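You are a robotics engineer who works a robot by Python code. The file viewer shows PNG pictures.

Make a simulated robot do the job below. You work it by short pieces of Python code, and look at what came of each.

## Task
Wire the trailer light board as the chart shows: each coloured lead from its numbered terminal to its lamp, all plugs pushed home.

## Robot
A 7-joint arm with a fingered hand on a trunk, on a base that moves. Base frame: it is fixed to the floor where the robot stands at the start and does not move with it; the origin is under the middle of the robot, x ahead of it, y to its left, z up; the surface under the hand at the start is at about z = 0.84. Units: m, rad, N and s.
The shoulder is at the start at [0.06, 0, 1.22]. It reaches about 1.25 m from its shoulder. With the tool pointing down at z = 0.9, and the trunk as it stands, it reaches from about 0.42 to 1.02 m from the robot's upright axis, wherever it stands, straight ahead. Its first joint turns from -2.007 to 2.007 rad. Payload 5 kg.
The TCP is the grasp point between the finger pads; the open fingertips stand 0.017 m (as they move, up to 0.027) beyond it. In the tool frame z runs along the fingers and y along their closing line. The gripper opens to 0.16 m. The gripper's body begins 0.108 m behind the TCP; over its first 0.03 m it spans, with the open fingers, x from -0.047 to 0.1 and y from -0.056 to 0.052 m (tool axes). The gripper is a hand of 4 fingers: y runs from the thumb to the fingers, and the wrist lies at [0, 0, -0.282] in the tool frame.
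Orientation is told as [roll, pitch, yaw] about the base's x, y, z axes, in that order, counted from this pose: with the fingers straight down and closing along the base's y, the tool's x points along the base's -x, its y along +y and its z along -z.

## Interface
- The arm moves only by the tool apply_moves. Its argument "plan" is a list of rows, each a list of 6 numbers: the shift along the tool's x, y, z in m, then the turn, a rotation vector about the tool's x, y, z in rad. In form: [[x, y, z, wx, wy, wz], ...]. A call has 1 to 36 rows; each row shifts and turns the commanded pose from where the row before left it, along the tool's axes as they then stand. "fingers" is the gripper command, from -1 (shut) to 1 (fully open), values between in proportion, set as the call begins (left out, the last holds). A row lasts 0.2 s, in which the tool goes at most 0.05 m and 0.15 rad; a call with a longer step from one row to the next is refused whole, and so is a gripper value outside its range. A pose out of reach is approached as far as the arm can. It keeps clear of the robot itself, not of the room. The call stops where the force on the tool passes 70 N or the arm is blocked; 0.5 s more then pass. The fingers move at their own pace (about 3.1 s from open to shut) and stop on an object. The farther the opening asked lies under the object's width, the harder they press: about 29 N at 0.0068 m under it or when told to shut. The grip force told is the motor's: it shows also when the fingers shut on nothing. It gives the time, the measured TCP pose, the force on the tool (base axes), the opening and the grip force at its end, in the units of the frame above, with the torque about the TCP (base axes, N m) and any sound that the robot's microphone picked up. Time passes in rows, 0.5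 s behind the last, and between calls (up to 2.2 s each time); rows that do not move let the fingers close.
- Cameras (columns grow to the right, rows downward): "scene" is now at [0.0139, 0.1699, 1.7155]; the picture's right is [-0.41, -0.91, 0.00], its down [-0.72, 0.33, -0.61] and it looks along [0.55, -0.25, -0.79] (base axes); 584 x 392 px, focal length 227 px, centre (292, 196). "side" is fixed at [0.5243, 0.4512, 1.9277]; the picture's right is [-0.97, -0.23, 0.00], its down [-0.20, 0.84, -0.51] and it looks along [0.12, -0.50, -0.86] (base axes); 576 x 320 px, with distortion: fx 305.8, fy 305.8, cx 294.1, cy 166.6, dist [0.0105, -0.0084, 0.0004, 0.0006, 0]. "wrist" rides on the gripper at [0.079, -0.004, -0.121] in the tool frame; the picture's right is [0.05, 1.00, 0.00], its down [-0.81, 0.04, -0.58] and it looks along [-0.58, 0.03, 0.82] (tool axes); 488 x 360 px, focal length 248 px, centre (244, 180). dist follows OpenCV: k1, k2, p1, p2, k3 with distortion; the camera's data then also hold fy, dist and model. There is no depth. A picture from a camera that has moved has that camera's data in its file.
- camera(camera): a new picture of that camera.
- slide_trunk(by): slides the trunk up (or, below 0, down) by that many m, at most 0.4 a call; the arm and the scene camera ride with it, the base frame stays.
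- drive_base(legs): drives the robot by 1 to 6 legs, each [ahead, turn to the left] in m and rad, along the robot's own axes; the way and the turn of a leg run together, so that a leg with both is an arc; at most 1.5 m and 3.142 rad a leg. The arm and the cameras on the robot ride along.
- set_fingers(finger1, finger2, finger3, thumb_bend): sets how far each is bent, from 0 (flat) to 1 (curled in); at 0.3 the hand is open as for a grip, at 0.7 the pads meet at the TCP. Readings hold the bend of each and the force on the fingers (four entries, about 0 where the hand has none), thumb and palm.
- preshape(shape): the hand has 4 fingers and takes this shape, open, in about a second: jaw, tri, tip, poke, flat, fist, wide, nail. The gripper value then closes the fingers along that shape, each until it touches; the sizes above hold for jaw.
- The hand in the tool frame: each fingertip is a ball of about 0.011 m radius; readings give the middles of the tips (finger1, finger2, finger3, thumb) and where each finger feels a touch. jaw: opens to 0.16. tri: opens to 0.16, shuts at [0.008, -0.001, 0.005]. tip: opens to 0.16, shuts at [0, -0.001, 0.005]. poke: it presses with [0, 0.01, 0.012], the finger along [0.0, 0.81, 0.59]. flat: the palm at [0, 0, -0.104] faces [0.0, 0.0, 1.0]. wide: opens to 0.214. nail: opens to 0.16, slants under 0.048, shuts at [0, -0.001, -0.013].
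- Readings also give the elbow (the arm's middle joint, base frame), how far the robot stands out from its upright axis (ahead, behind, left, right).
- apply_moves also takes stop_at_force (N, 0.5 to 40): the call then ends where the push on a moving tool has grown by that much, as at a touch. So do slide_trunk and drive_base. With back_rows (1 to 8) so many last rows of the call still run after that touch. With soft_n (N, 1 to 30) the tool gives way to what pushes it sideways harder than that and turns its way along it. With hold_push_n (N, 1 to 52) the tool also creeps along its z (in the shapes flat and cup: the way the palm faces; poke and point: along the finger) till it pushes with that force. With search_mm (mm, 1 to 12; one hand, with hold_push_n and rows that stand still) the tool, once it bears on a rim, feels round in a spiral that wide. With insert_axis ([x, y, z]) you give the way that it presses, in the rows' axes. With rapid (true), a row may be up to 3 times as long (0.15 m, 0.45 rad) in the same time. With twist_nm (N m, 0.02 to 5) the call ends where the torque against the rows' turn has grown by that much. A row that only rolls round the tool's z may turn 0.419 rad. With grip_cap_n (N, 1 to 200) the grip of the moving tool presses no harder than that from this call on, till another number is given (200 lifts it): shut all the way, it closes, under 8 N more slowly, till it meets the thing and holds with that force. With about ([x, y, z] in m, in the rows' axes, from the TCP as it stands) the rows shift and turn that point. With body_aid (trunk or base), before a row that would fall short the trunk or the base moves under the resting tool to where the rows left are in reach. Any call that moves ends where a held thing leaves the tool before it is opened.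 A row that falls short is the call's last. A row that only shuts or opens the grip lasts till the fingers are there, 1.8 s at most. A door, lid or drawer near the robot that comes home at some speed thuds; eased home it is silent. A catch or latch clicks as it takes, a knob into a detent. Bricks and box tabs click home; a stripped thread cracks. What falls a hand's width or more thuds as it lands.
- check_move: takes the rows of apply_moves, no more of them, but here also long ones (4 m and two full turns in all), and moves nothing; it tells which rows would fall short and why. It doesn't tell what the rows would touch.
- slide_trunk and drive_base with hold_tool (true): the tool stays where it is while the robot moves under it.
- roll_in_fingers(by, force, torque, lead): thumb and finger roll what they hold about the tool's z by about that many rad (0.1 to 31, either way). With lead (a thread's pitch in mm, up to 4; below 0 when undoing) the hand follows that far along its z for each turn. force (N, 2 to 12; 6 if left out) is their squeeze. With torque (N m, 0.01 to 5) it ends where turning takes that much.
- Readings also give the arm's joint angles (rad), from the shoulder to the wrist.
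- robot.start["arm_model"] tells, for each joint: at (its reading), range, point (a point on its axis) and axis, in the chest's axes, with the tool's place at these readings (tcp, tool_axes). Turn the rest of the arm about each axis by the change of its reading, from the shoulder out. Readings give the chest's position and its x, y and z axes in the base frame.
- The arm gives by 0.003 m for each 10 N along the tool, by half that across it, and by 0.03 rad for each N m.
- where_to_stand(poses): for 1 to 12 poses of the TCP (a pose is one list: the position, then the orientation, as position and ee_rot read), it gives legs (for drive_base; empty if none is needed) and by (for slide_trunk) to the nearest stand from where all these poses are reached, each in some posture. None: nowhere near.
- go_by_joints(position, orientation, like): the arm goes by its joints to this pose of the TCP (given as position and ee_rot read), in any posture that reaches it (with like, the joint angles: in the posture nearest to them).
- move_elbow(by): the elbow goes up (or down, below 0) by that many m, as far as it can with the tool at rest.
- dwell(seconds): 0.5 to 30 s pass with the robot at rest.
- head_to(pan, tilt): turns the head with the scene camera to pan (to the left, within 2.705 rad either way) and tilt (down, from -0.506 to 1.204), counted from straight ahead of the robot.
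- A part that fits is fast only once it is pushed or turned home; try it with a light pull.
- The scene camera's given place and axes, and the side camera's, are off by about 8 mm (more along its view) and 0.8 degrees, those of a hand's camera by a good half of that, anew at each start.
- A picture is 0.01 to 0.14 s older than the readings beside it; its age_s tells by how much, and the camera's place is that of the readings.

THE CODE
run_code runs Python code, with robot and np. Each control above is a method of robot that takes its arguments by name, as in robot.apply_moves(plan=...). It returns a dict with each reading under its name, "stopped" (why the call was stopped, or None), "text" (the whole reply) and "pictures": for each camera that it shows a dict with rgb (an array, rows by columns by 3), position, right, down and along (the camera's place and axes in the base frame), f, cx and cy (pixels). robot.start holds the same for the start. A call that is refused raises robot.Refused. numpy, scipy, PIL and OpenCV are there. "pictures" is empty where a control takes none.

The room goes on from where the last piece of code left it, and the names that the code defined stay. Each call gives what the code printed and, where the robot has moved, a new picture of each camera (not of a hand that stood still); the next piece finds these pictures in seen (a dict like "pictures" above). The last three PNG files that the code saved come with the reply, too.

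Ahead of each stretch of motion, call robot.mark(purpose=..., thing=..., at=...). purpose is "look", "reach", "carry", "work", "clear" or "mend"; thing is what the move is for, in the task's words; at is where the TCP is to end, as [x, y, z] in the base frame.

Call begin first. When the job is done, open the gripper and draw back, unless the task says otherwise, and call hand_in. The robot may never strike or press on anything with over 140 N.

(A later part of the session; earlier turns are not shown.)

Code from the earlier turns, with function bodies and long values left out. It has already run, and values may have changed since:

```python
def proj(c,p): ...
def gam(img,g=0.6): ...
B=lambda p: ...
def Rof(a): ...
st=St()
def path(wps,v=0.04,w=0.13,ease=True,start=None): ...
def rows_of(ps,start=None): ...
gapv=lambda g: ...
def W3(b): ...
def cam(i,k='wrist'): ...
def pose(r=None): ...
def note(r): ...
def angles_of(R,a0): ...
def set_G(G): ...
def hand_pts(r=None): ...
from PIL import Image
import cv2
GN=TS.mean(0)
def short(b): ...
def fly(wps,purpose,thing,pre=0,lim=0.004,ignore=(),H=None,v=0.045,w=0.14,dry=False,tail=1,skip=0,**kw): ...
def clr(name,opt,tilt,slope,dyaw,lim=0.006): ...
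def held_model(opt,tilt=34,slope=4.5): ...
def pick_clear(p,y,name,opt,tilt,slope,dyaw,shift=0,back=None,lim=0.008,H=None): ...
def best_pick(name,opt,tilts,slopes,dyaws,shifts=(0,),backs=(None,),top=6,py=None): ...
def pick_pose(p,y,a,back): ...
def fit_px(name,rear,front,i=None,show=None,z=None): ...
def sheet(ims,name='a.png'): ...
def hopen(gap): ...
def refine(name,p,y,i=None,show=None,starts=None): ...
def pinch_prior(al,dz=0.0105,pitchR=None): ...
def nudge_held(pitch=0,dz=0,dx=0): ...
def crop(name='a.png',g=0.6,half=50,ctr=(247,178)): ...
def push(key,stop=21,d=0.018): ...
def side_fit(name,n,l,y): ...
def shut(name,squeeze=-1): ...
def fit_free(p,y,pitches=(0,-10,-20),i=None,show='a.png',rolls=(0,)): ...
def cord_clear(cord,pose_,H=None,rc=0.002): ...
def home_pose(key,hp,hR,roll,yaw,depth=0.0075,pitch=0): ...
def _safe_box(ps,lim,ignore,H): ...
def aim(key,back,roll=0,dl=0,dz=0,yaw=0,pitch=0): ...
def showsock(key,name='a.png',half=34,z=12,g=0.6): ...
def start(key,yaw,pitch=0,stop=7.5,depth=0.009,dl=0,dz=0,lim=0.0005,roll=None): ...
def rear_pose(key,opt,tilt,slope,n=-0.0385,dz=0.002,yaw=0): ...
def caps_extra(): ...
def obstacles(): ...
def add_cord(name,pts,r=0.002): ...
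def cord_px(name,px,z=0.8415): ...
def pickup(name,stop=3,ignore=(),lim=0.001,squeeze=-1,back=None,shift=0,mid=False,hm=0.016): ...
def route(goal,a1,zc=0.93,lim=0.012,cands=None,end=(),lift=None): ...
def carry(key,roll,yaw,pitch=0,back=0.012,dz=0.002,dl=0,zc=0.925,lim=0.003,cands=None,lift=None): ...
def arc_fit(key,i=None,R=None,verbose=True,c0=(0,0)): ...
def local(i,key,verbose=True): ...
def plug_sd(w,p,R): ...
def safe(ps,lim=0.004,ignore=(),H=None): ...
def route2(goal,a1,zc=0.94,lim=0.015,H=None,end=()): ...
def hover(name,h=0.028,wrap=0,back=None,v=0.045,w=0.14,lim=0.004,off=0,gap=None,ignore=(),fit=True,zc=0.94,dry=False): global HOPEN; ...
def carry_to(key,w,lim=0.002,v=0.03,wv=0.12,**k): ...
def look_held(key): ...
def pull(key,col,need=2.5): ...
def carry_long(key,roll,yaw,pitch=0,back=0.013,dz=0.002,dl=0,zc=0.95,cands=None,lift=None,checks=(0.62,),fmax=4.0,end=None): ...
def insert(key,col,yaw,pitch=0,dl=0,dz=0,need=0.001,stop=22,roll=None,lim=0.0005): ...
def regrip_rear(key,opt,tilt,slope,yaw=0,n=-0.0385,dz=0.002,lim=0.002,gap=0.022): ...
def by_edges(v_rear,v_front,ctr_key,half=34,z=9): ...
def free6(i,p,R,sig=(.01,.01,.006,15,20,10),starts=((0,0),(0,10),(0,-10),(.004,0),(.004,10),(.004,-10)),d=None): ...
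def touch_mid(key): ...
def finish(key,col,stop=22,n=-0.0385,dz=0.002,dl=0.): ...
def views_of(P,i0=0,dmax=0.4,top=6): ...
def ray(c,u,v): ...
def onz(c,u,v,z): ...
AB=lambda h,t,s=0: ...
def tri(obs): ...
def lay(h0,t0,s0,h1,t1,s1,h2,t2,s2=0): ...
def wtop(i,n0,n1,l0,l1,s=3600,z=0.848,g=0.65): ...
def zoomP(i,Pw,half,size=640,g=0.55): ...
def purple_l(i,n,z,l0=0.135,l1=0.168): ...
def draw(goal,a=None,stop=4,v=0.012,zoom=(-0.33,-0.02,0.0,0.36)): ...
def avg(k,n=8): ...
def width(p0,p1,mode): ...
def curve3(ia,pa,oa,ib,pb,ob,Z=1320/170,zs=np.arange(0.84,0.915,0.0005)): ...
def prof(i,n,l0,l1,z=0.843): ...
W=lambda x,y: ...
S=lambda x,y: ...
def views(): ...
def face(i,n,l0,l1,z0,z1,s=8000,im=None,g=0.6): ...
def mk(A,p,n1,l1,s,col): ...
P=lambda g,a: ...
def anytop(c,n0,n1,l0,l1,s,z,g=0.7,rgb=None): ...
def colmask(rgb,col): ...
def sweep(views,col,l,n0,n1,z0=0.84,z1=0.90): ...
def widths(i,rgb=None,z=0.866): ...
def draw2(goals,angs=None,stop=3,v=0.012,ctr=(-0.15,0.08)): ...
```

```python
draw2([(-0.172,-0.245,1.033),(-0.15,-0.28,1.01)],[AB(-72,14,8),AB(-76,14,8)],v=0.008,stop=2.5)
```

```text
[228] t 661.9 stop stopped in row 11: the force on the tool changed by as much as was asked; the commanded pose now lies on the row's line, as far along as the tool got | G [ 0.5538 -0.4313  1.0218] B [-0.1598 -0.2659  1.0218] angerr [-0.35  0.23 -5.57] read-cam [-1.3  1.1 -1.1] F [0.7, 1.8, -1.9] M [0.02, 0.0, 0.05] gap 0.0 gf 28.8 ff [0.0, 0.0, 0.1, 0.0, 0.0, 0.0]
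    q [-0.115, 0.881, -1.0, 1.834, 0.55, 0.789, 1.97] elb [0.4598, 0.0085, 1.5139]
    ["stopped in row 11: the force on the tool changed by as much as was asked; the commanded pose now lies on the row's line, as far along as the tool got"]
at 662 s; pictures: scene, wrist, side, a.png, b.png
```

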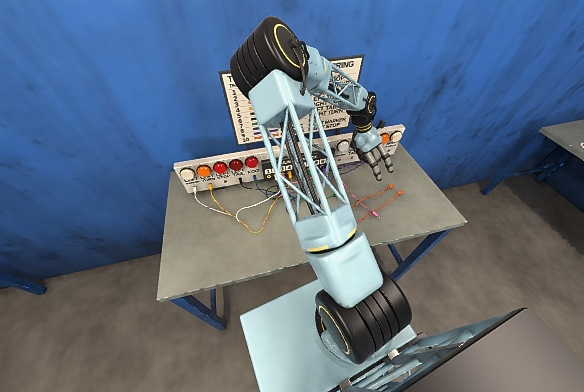

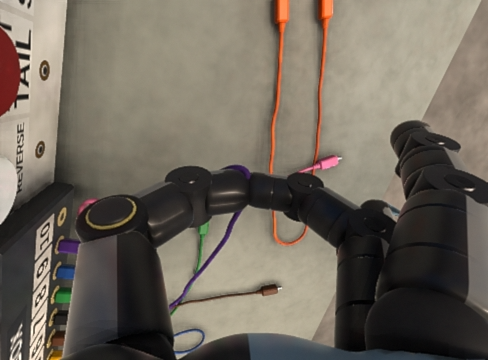

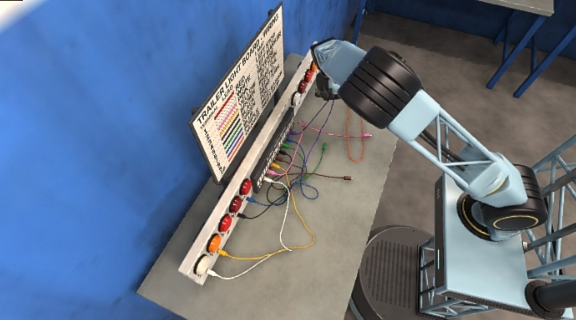

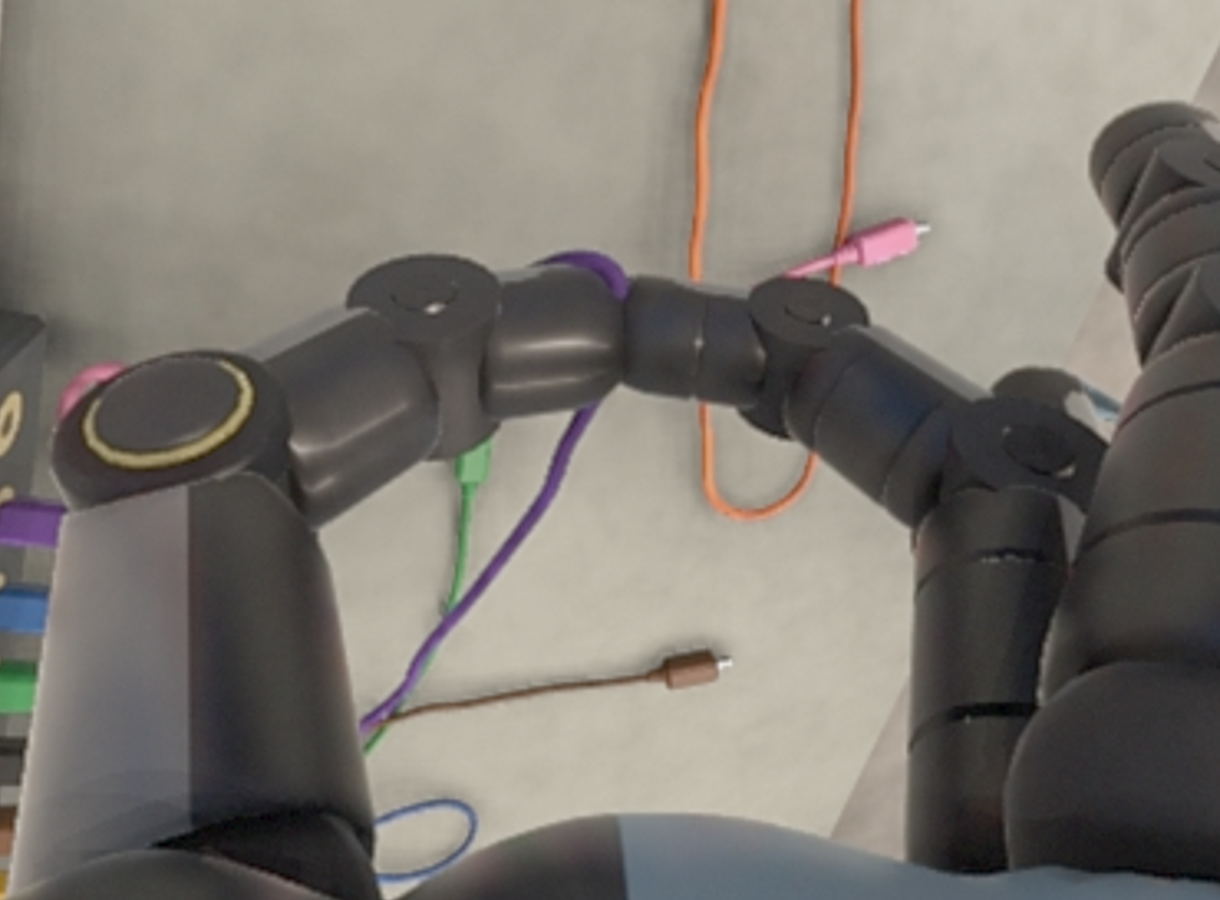

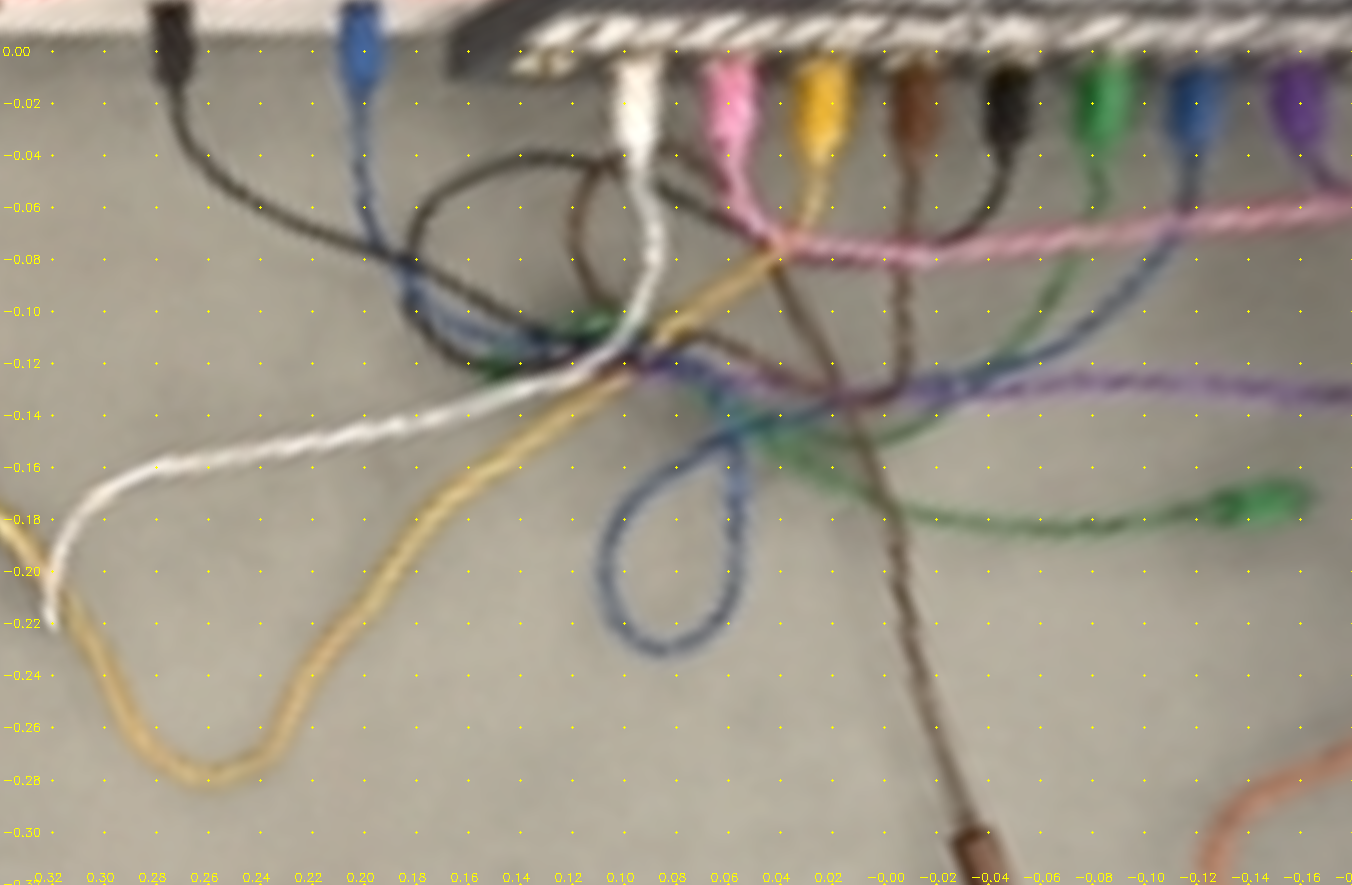

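```python
def meanF(n=8):
    F=[robot.camera(camera='side').get('force') for _ in range(n)]; return F
r=robot.dwell(seconds=1.0); print([l for l in r['text'].split('\n') if 'force' in l]); 
Image.fromarray(gam(avg('side',8),0.65)).resize((1400,1200),Image.LANCZOS,box=(250,150,320,210)).save('b.png')
Image.fromarray(gam(avg('scene',6),0.65)).resize((1400,1000),Image.LANCZOS,box=(240,150,324,210)).save('c.png')
```

```text
['force: [1.0, 2.6, -1.2]', 'mean force: [1.74, 2.25, -1.76]', 'grasp_force: 29.4', 'finger forces: [0.0, 0.0, 0.0, 0.0, 0.0, 0.1]']
at 663 s; pictures: scene, wrist, side, b.png, c.png
```

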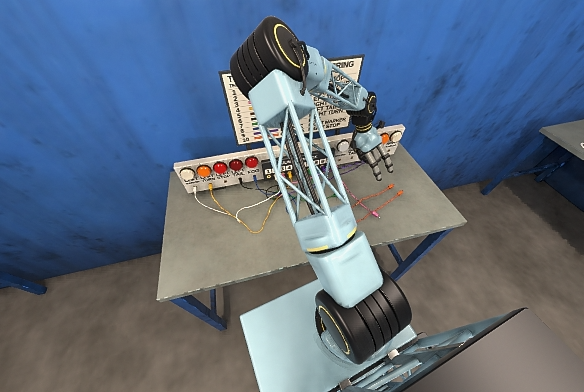

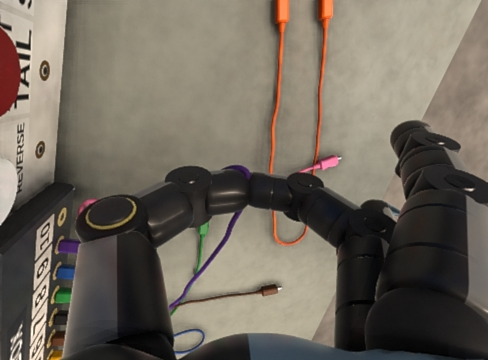

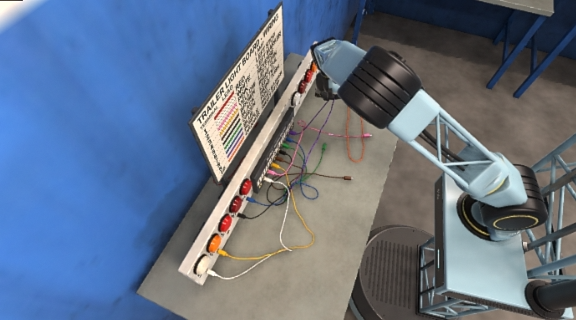

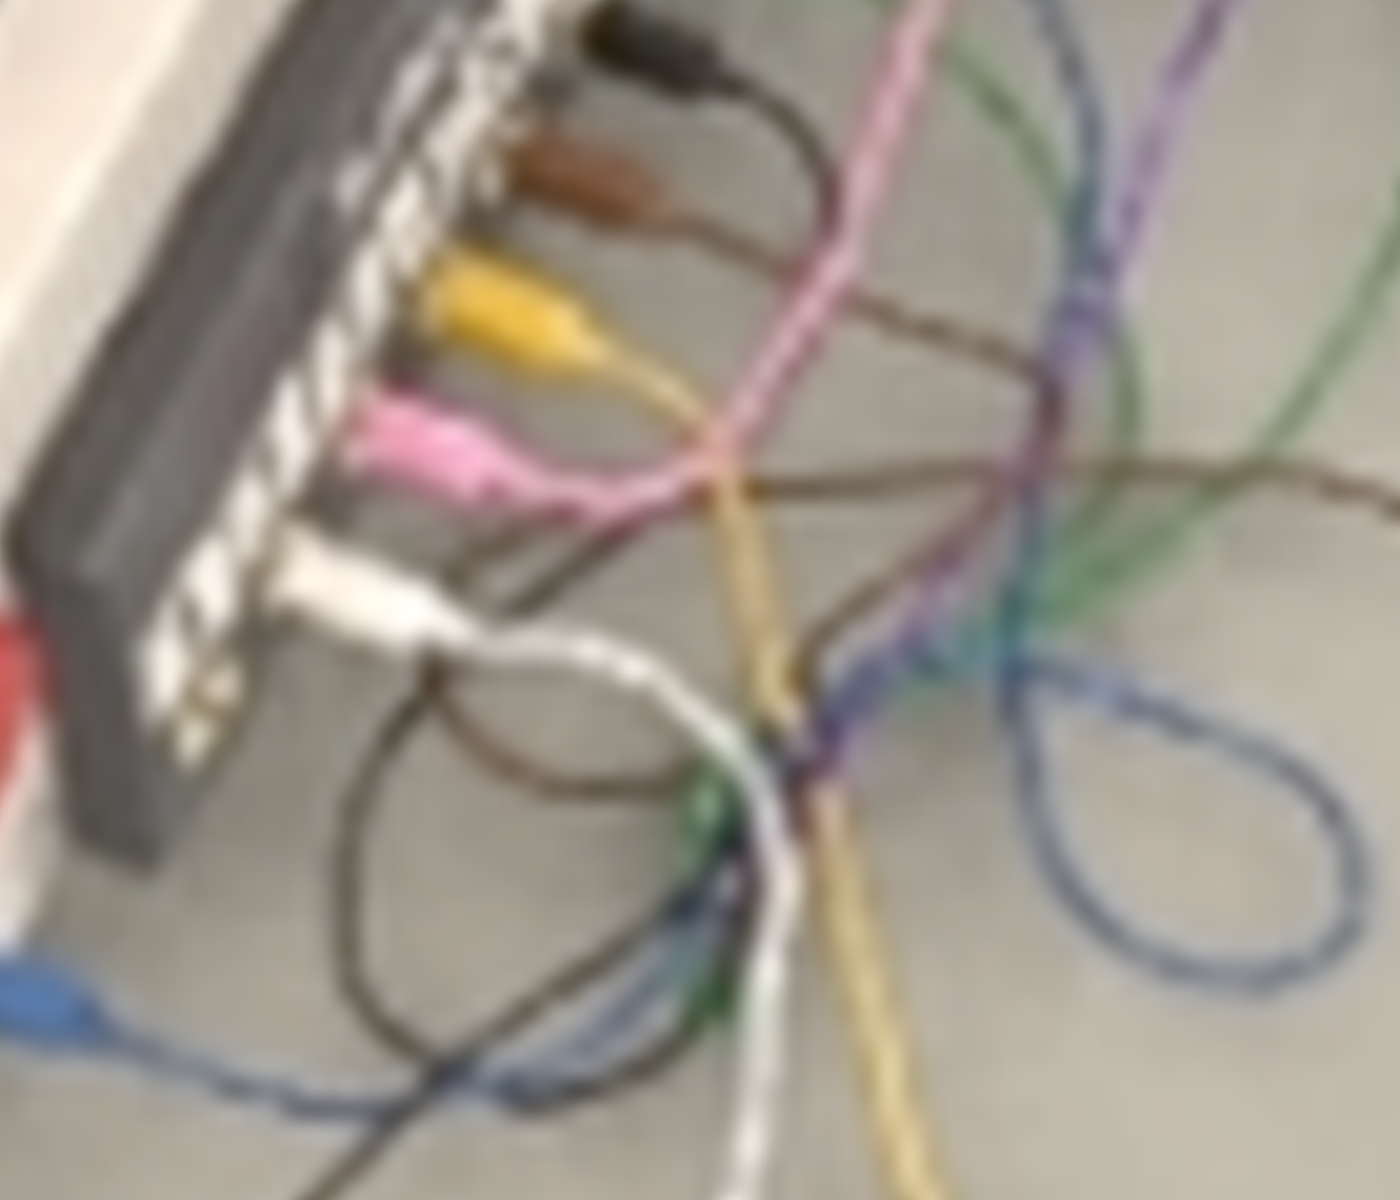

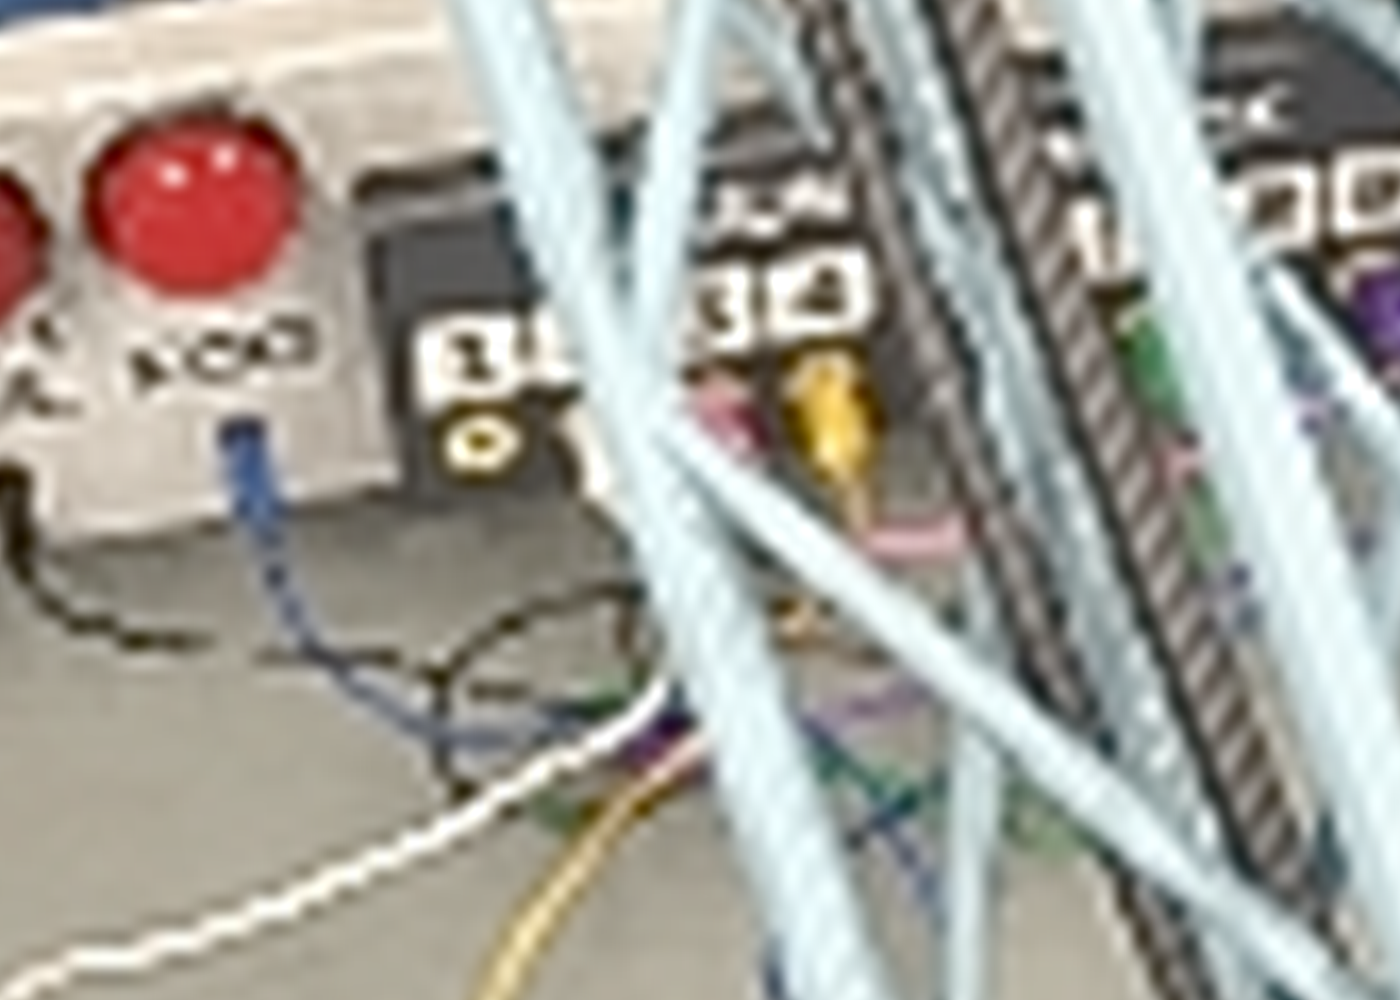

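```python
set_G(GN)
w=[(W3([-0.155,-0.266,0.96]),AB(-76,14,8)),(W3([-0.15,-0.272,0.882]),AB(-76,14,9))]
fly(w,'carry','purple lead',v=0.025,w=0.1,tail=0,stop_at_force=4) if False else fly(w,'carry','purple lead',v=0.025,w=0.1,tail=0)
w=[(W3([-0.152,-0.262,0.91]),AB(-76,14,9)),(W3([-0.17,-0.17,0.955]),AB(-76,12,6))]
fly(w,'clear','purple lead',pre=2,H=hopen(0.012),v=0.03,w=0.1,tail=2,fingers=gapv(0.012))
HOPEN=hand_pts(); I1=st.i
Image.fromarray(gam(avg('wrist',3),0.55)).resize((1464,1080),Image.LANCZOS).save('a.png')
Image.fromarray(anytop(cam(st.i,'side'),-0.34,0.0,-0.3,0.24,2600,0.846,g=0.8)).save('b.png')
```

```text
[229] t 665.1 stop None | G [ 0.5619 -0.4395  0.8825] B [-0.1504 -0.2726  0.8825] angerr [-0.02 -0.12 -0.41] read-cam [-0.   1.5  0.9] F [-0.3, 0.2, -0.7] M [0.0, -0.01, 0.01] gap 0.0 gf 28.7 ff [0.0, 0.1, 0.1, 0.0, 0.0, 0.0]
    q [-0.012, 1.072, -0.848, 1.778, 0.668, 0.667, 1.988] elb [0.5109, -0.029, 1.4284]
[230] t 668.0 stop None | G [ 0.5628 -0.3335  0.953 ] B [-0.1676 -0.168   0.953 ] angerr [-0.05  0.24  0.12] read-cam [-2.1  2.5  0.7] F [-1.0, -0.2, 0.8] M [-0.01, 0.03, 0.0] gap 0.0126 gf 0.0 ff [0.0, 0.0, 0.0, 0.1, 0.0, 0.1]
    q [-0.218, 0.895, -0.915, 1.957, 0.648, 0.695, 2.049] elb [0.4614, 0.0551, 1.5081]
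    ['mean force: [-0.07, 0.19, -0.12]']
at 668 s; pictures: scene, wrist, side, a.png, b.png
```

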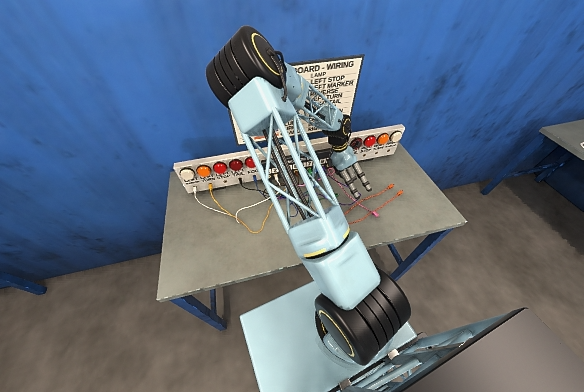

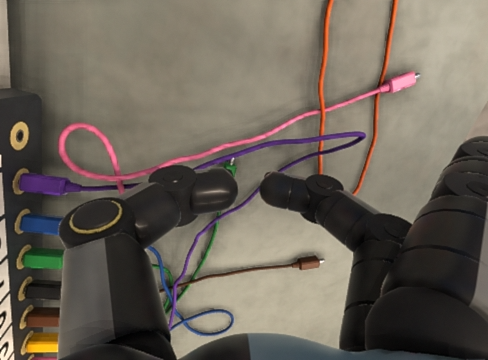

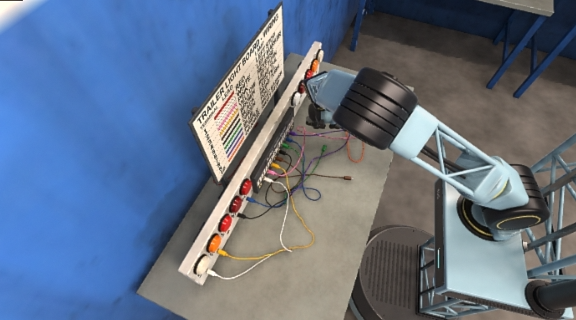

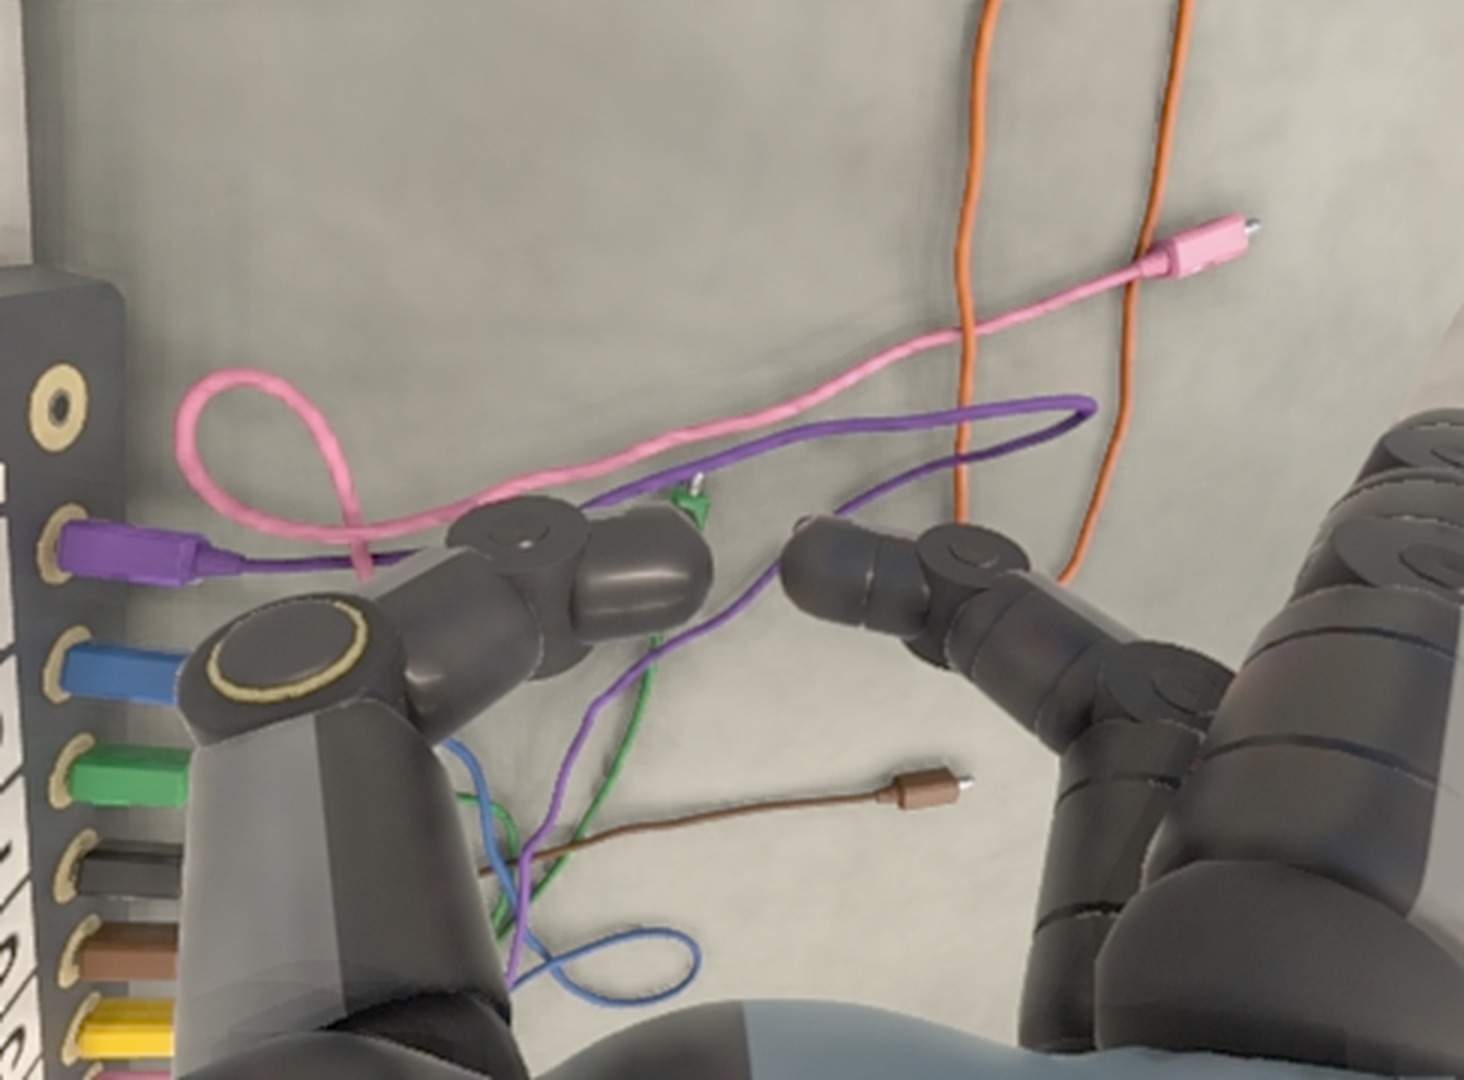

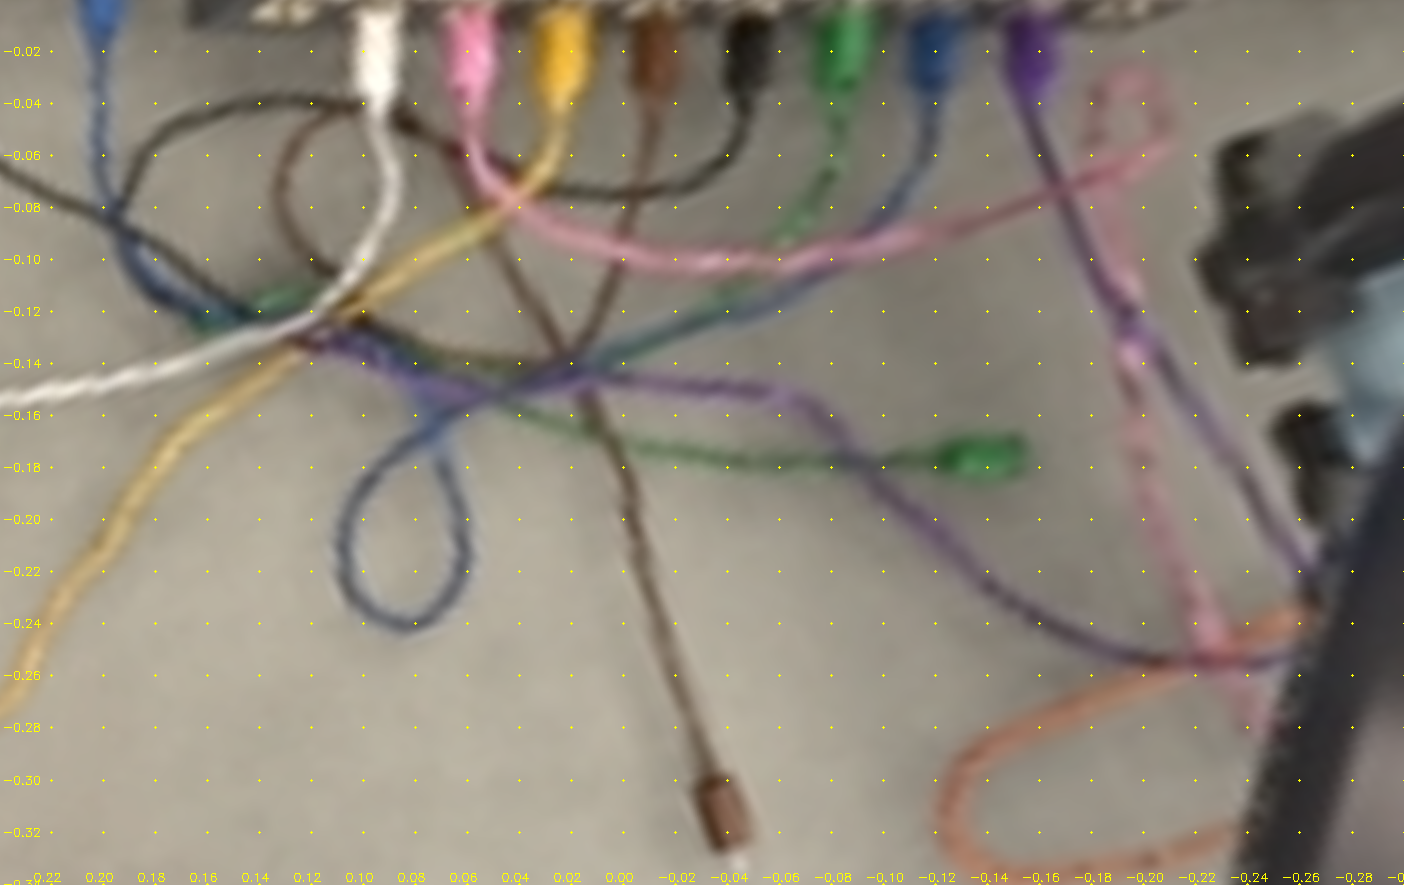

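```python
cs=cam(st.i,'side'); cw=cam(st.i)
def sidepx(x,y,n1=0.0,l1=0.24,s=2600,z=0.846): return proj(cs,W3([n1-y/s,l1-x/s,z]))
for name,(x,y),(u,v) in [('kink',(790,398),(595/3,710/3)),('green plug rear',(945,457),(685/3,530/3)),('brown plug',(722,812),(928/3,788/3)),('blue loop tip',(405,628),(698/3,960/3)),('p9 boot',(1030,108),(240/3,567/3))]:
    p=tri([('side',*sidepx(x,y)),('wrist',u,v)]); print(name,B(p),(proj(cw,p)-[u,v]).round(1))
print(B(np.array(cw['position'])))
Image.fromarray(gam(avg('scene',6),0.65)).resize((1400,1000),Image.LANCZOS,box=(270,140,396,230)).save('c.png')
Image.fromarray(gam(avg('side',6),0.65)).resize((1400,1200),Image.LANCZOS,box=(270,100,375,190)).save('b.png')
```

```text
kink [-0.1584 -0.0604  0.8533] [-3.9  0.4]
green plug rear [-0.1776 -0.1304  0.8377] [-3.2  0.4]
brown plug [-0.3134 -0.0374  0.8477] [-0.9  0.1]
blue loop tip [-0.2413  0.0812  0.8396] [-0.2  0. ]
p9 boot [-0.0576 -0.1207  0.896 ] [-3.5 -0.2]
[-0.1249 -0.2225  1.0844]
at 668 s; pictures: c.png, b.png
```

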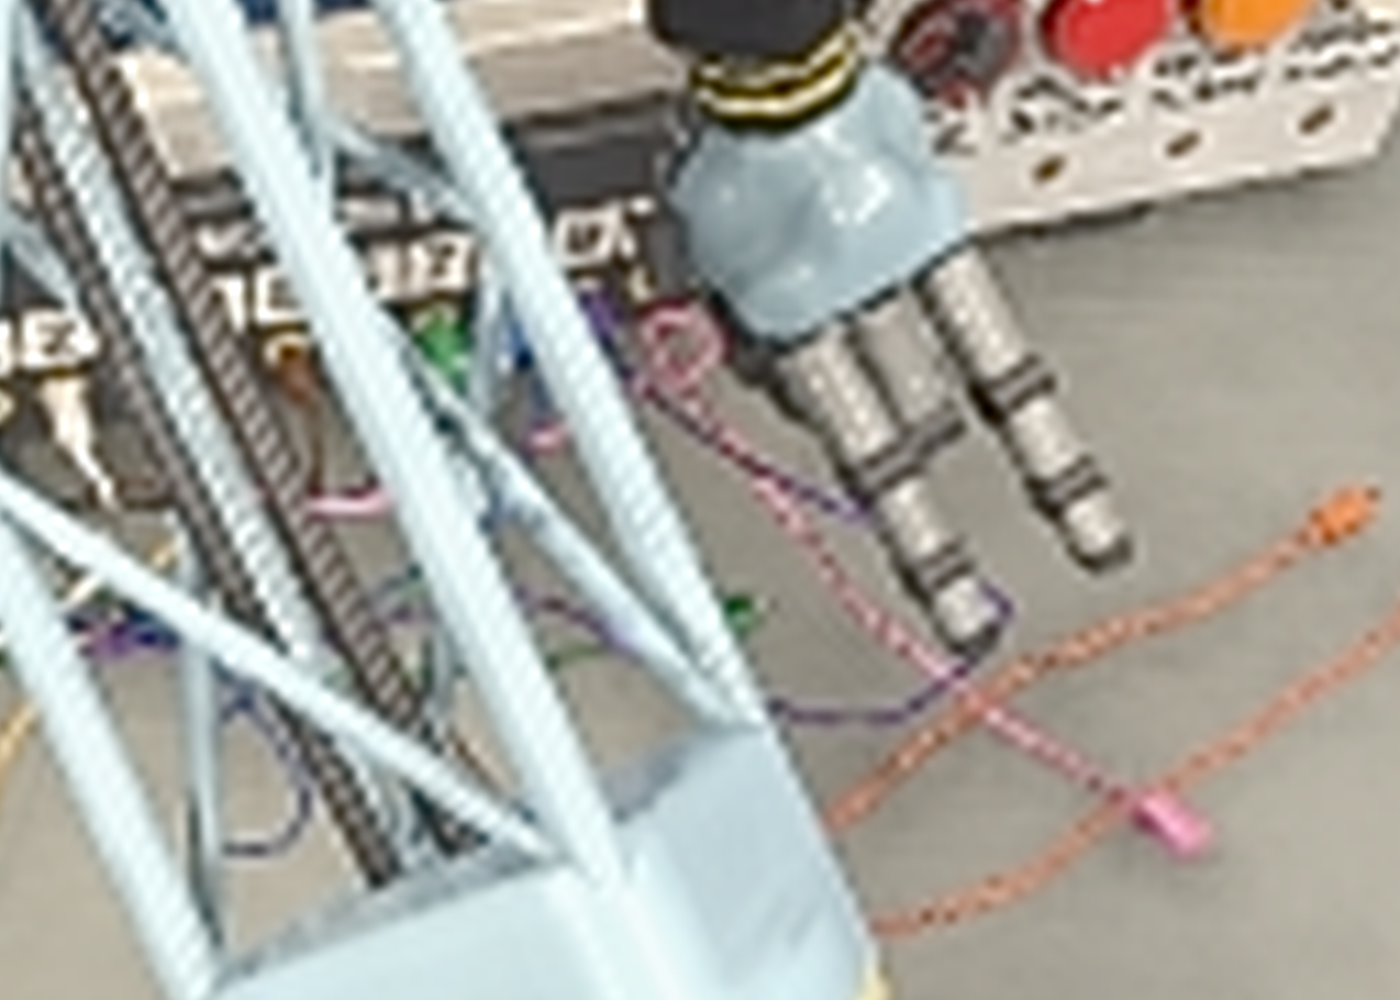

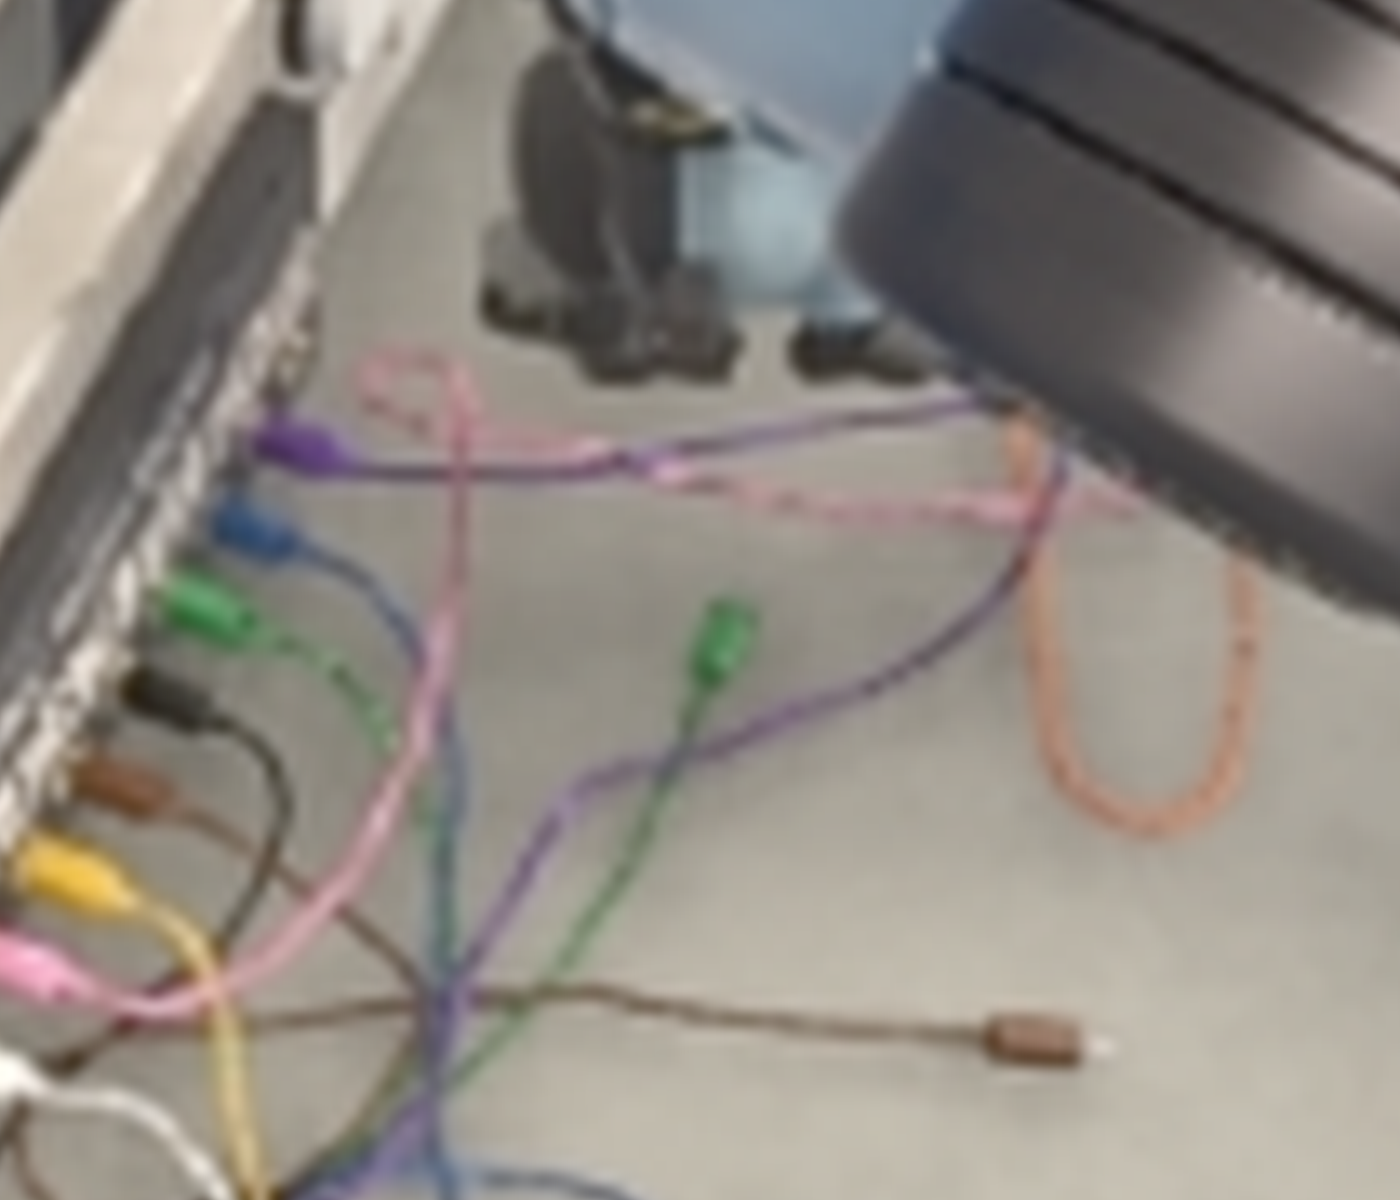

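```python
a=AB(-80,10,3)
fly([(W3([-0.16,-0.07,0.93]),AB(-79,11,4)),(W3([-0.156,-0.03,0.895]),a)],'reach','purple lead',H=HOPEN,v=0.03,w=0.1,tail=2)
I2=st.i; im=avg('wrist',4)
Image.fromarray(gam(im,0.55)).resize((1464,1080),Image.LANCZOS).save('a.png')
box=(-0.22,-0.08,-0.14,0.10,5000,0.86)
Image.fromarray(np.vstack([anytop(cam(I1),*box,g=0.55),anytop(cam(I2),*box,g=0.55,rgb=im)])).save('b.png')
print(B(np.array(cam(I1)['position'])),B(np.array(cam(I2)['position'])))
```

```text
[231] t 670.1 stop None | G [ 0.5967 -0.1982  0.8993] B [-0.1574 -0.0289  0.8993] angerr [ 0.18  0.04 -0.13] read-cam [-0.8  0.6  0.5] F [0.1, 0.0, 0.2] M [0.0, 0.0, 0.01] gap 0.0126 gf 0.0 ff [0.1, 0.0, 0.0, 0.0, 0.1, 0.0]
    q [-0.384, 0.93, -0.831, 2.004, 0.777, 0.654, 2.234] elb [0.4576, 0.1264, 1.4878]
    ['mean force: [-0.34, -0.19, 0.11]']
[-0.1249 -0.2225  1.0844] [-0.1253 -0.0927  1.0295]
at 670 s; pictures: scene, wrist, side, a.png, b.png
```

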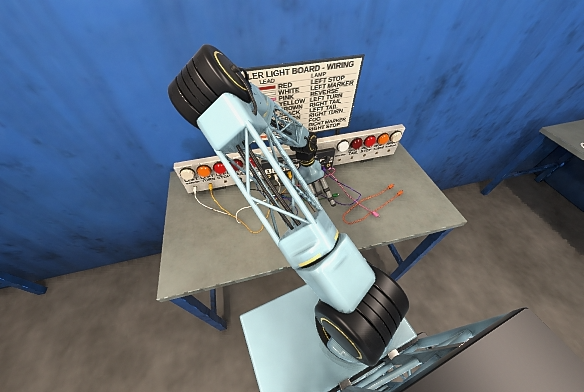

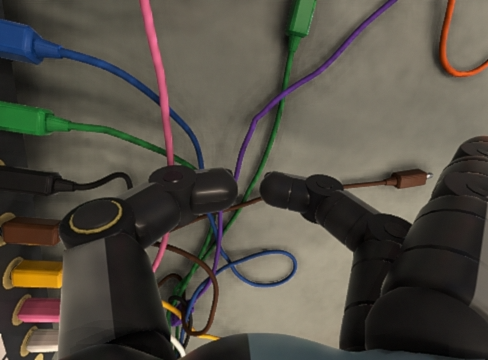

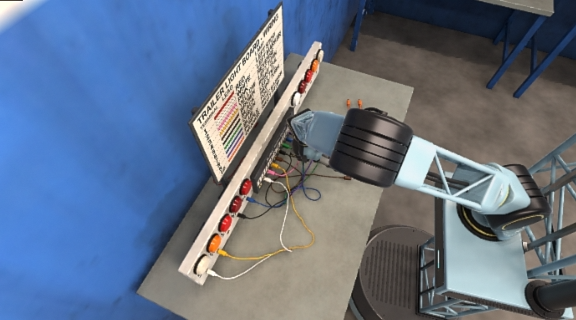

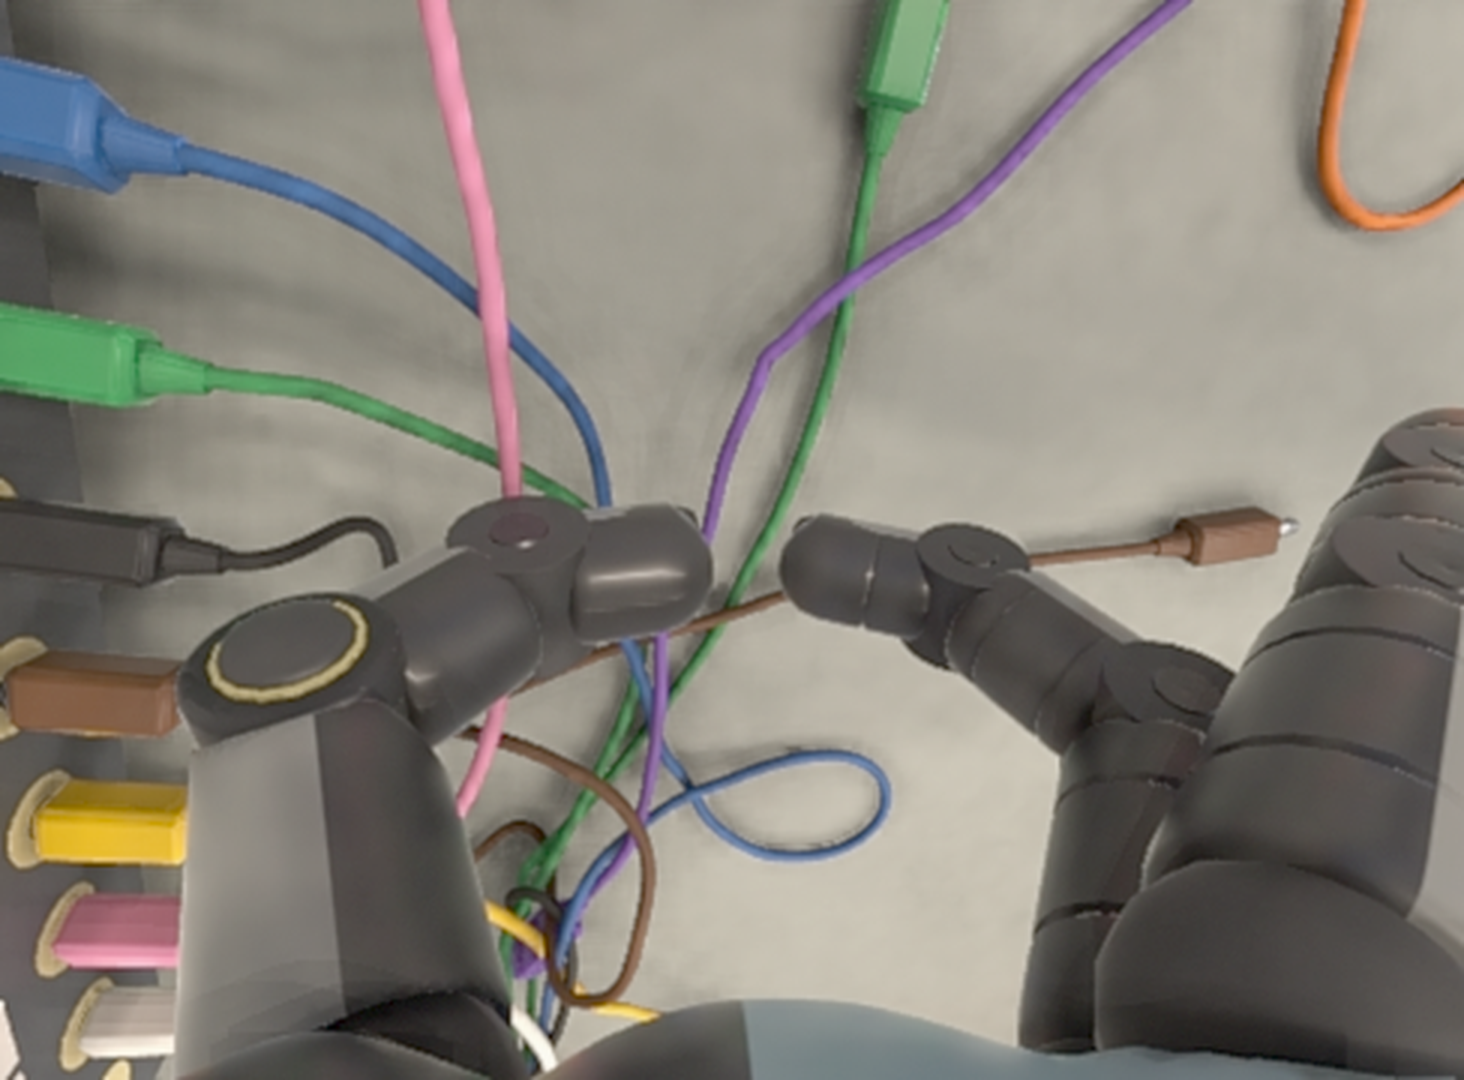

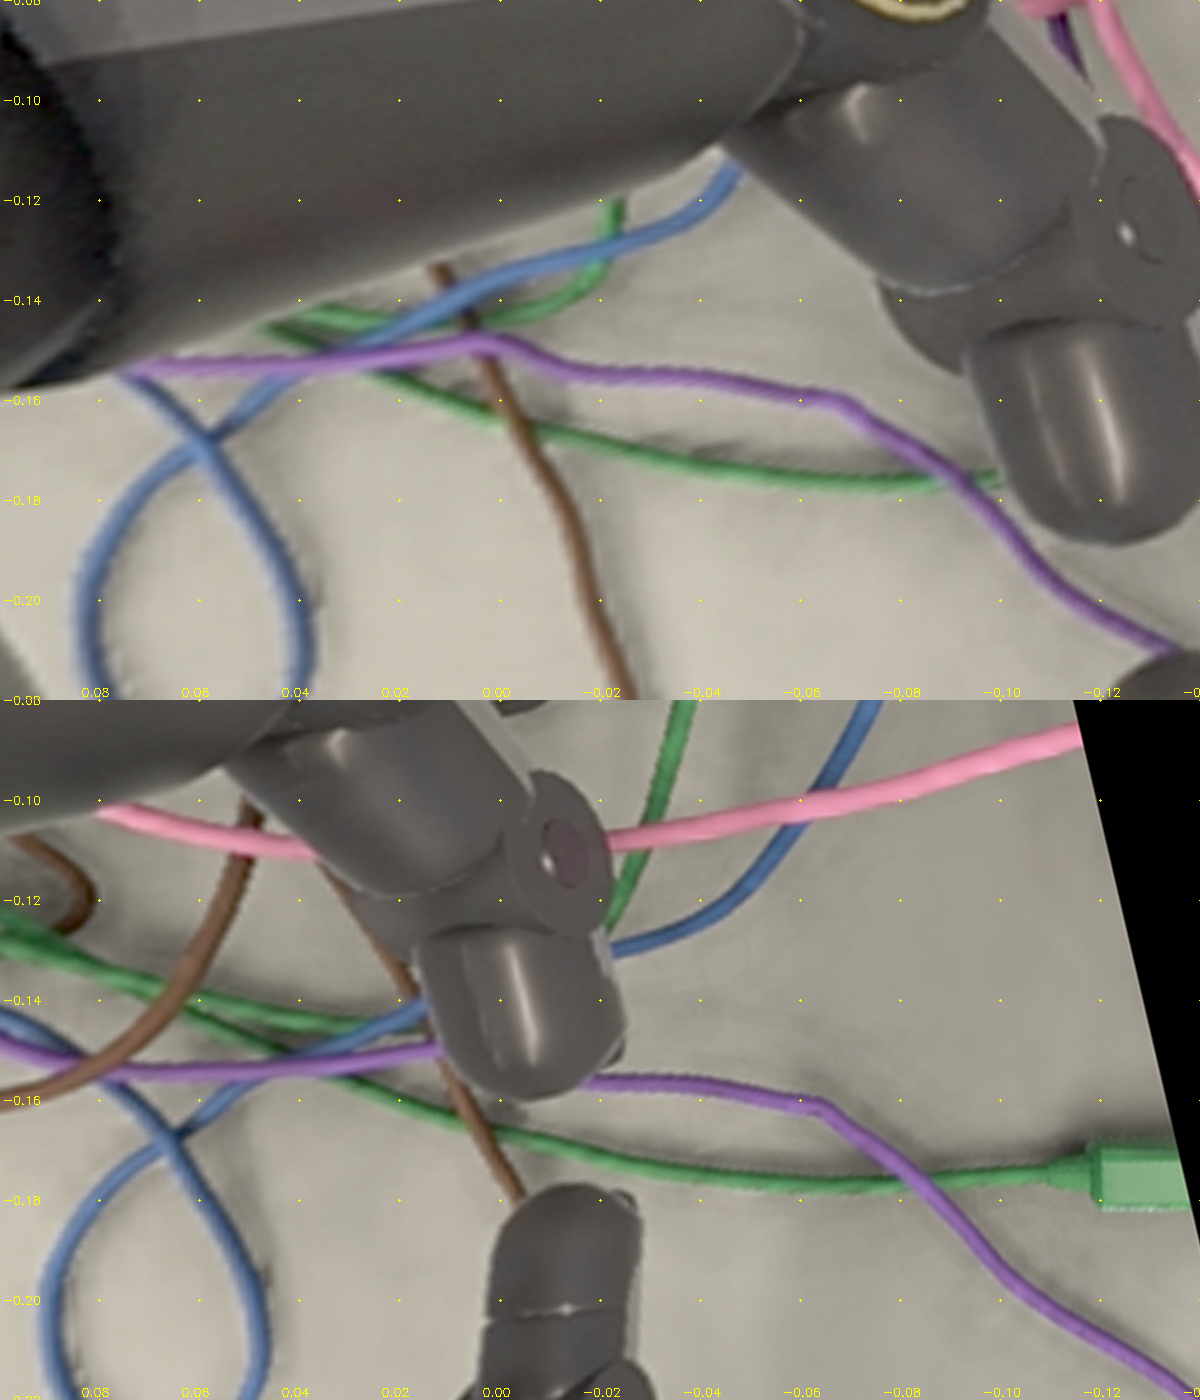

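```python
def standoff(views,l0=-0.17,l1=0.15,s=4500,rgbs={}):
    ims=[]
    for i in views:
        A=anytop(cam(i),-0.068,-0.012,l0,l1,s,0.8944,g=0.5,rgb=rgbs.get(i)); cv2.putText(A,str(i),(45,20),0,0.6,(255,255,0),2)
        y=int((0.0585-0.012)*s); cv2.line(A,(0,y),(A.shape[1],y),(0,255,255),1); ims.append(A)
    return np.vstack(ims)
Image.fromarray(standoff([226,227,I1,I2],rgbs={I2:im})).save('a.png')
Image.fromarray(gam(im,0.5)).resize((700,1400),Image.LANCZOS,box=(0,160,100,360)).save('b.png')
a=AB(-80,8,3); g=W3([-0.158,-0.048,0.860]); print(short(safe([(g-Rof(a)@GN,Rof(a))],0.015,H=HOPEN)))
```

```text
{'f2-table': 11.3, 'th-table': 6.8, 'th2-table': 8.0, 'f2-green1': 12.3, 'th2-plug6': 11.5, 'th2-plug7': 15.0}
at 670 s; pictures: a.png, b.png
```

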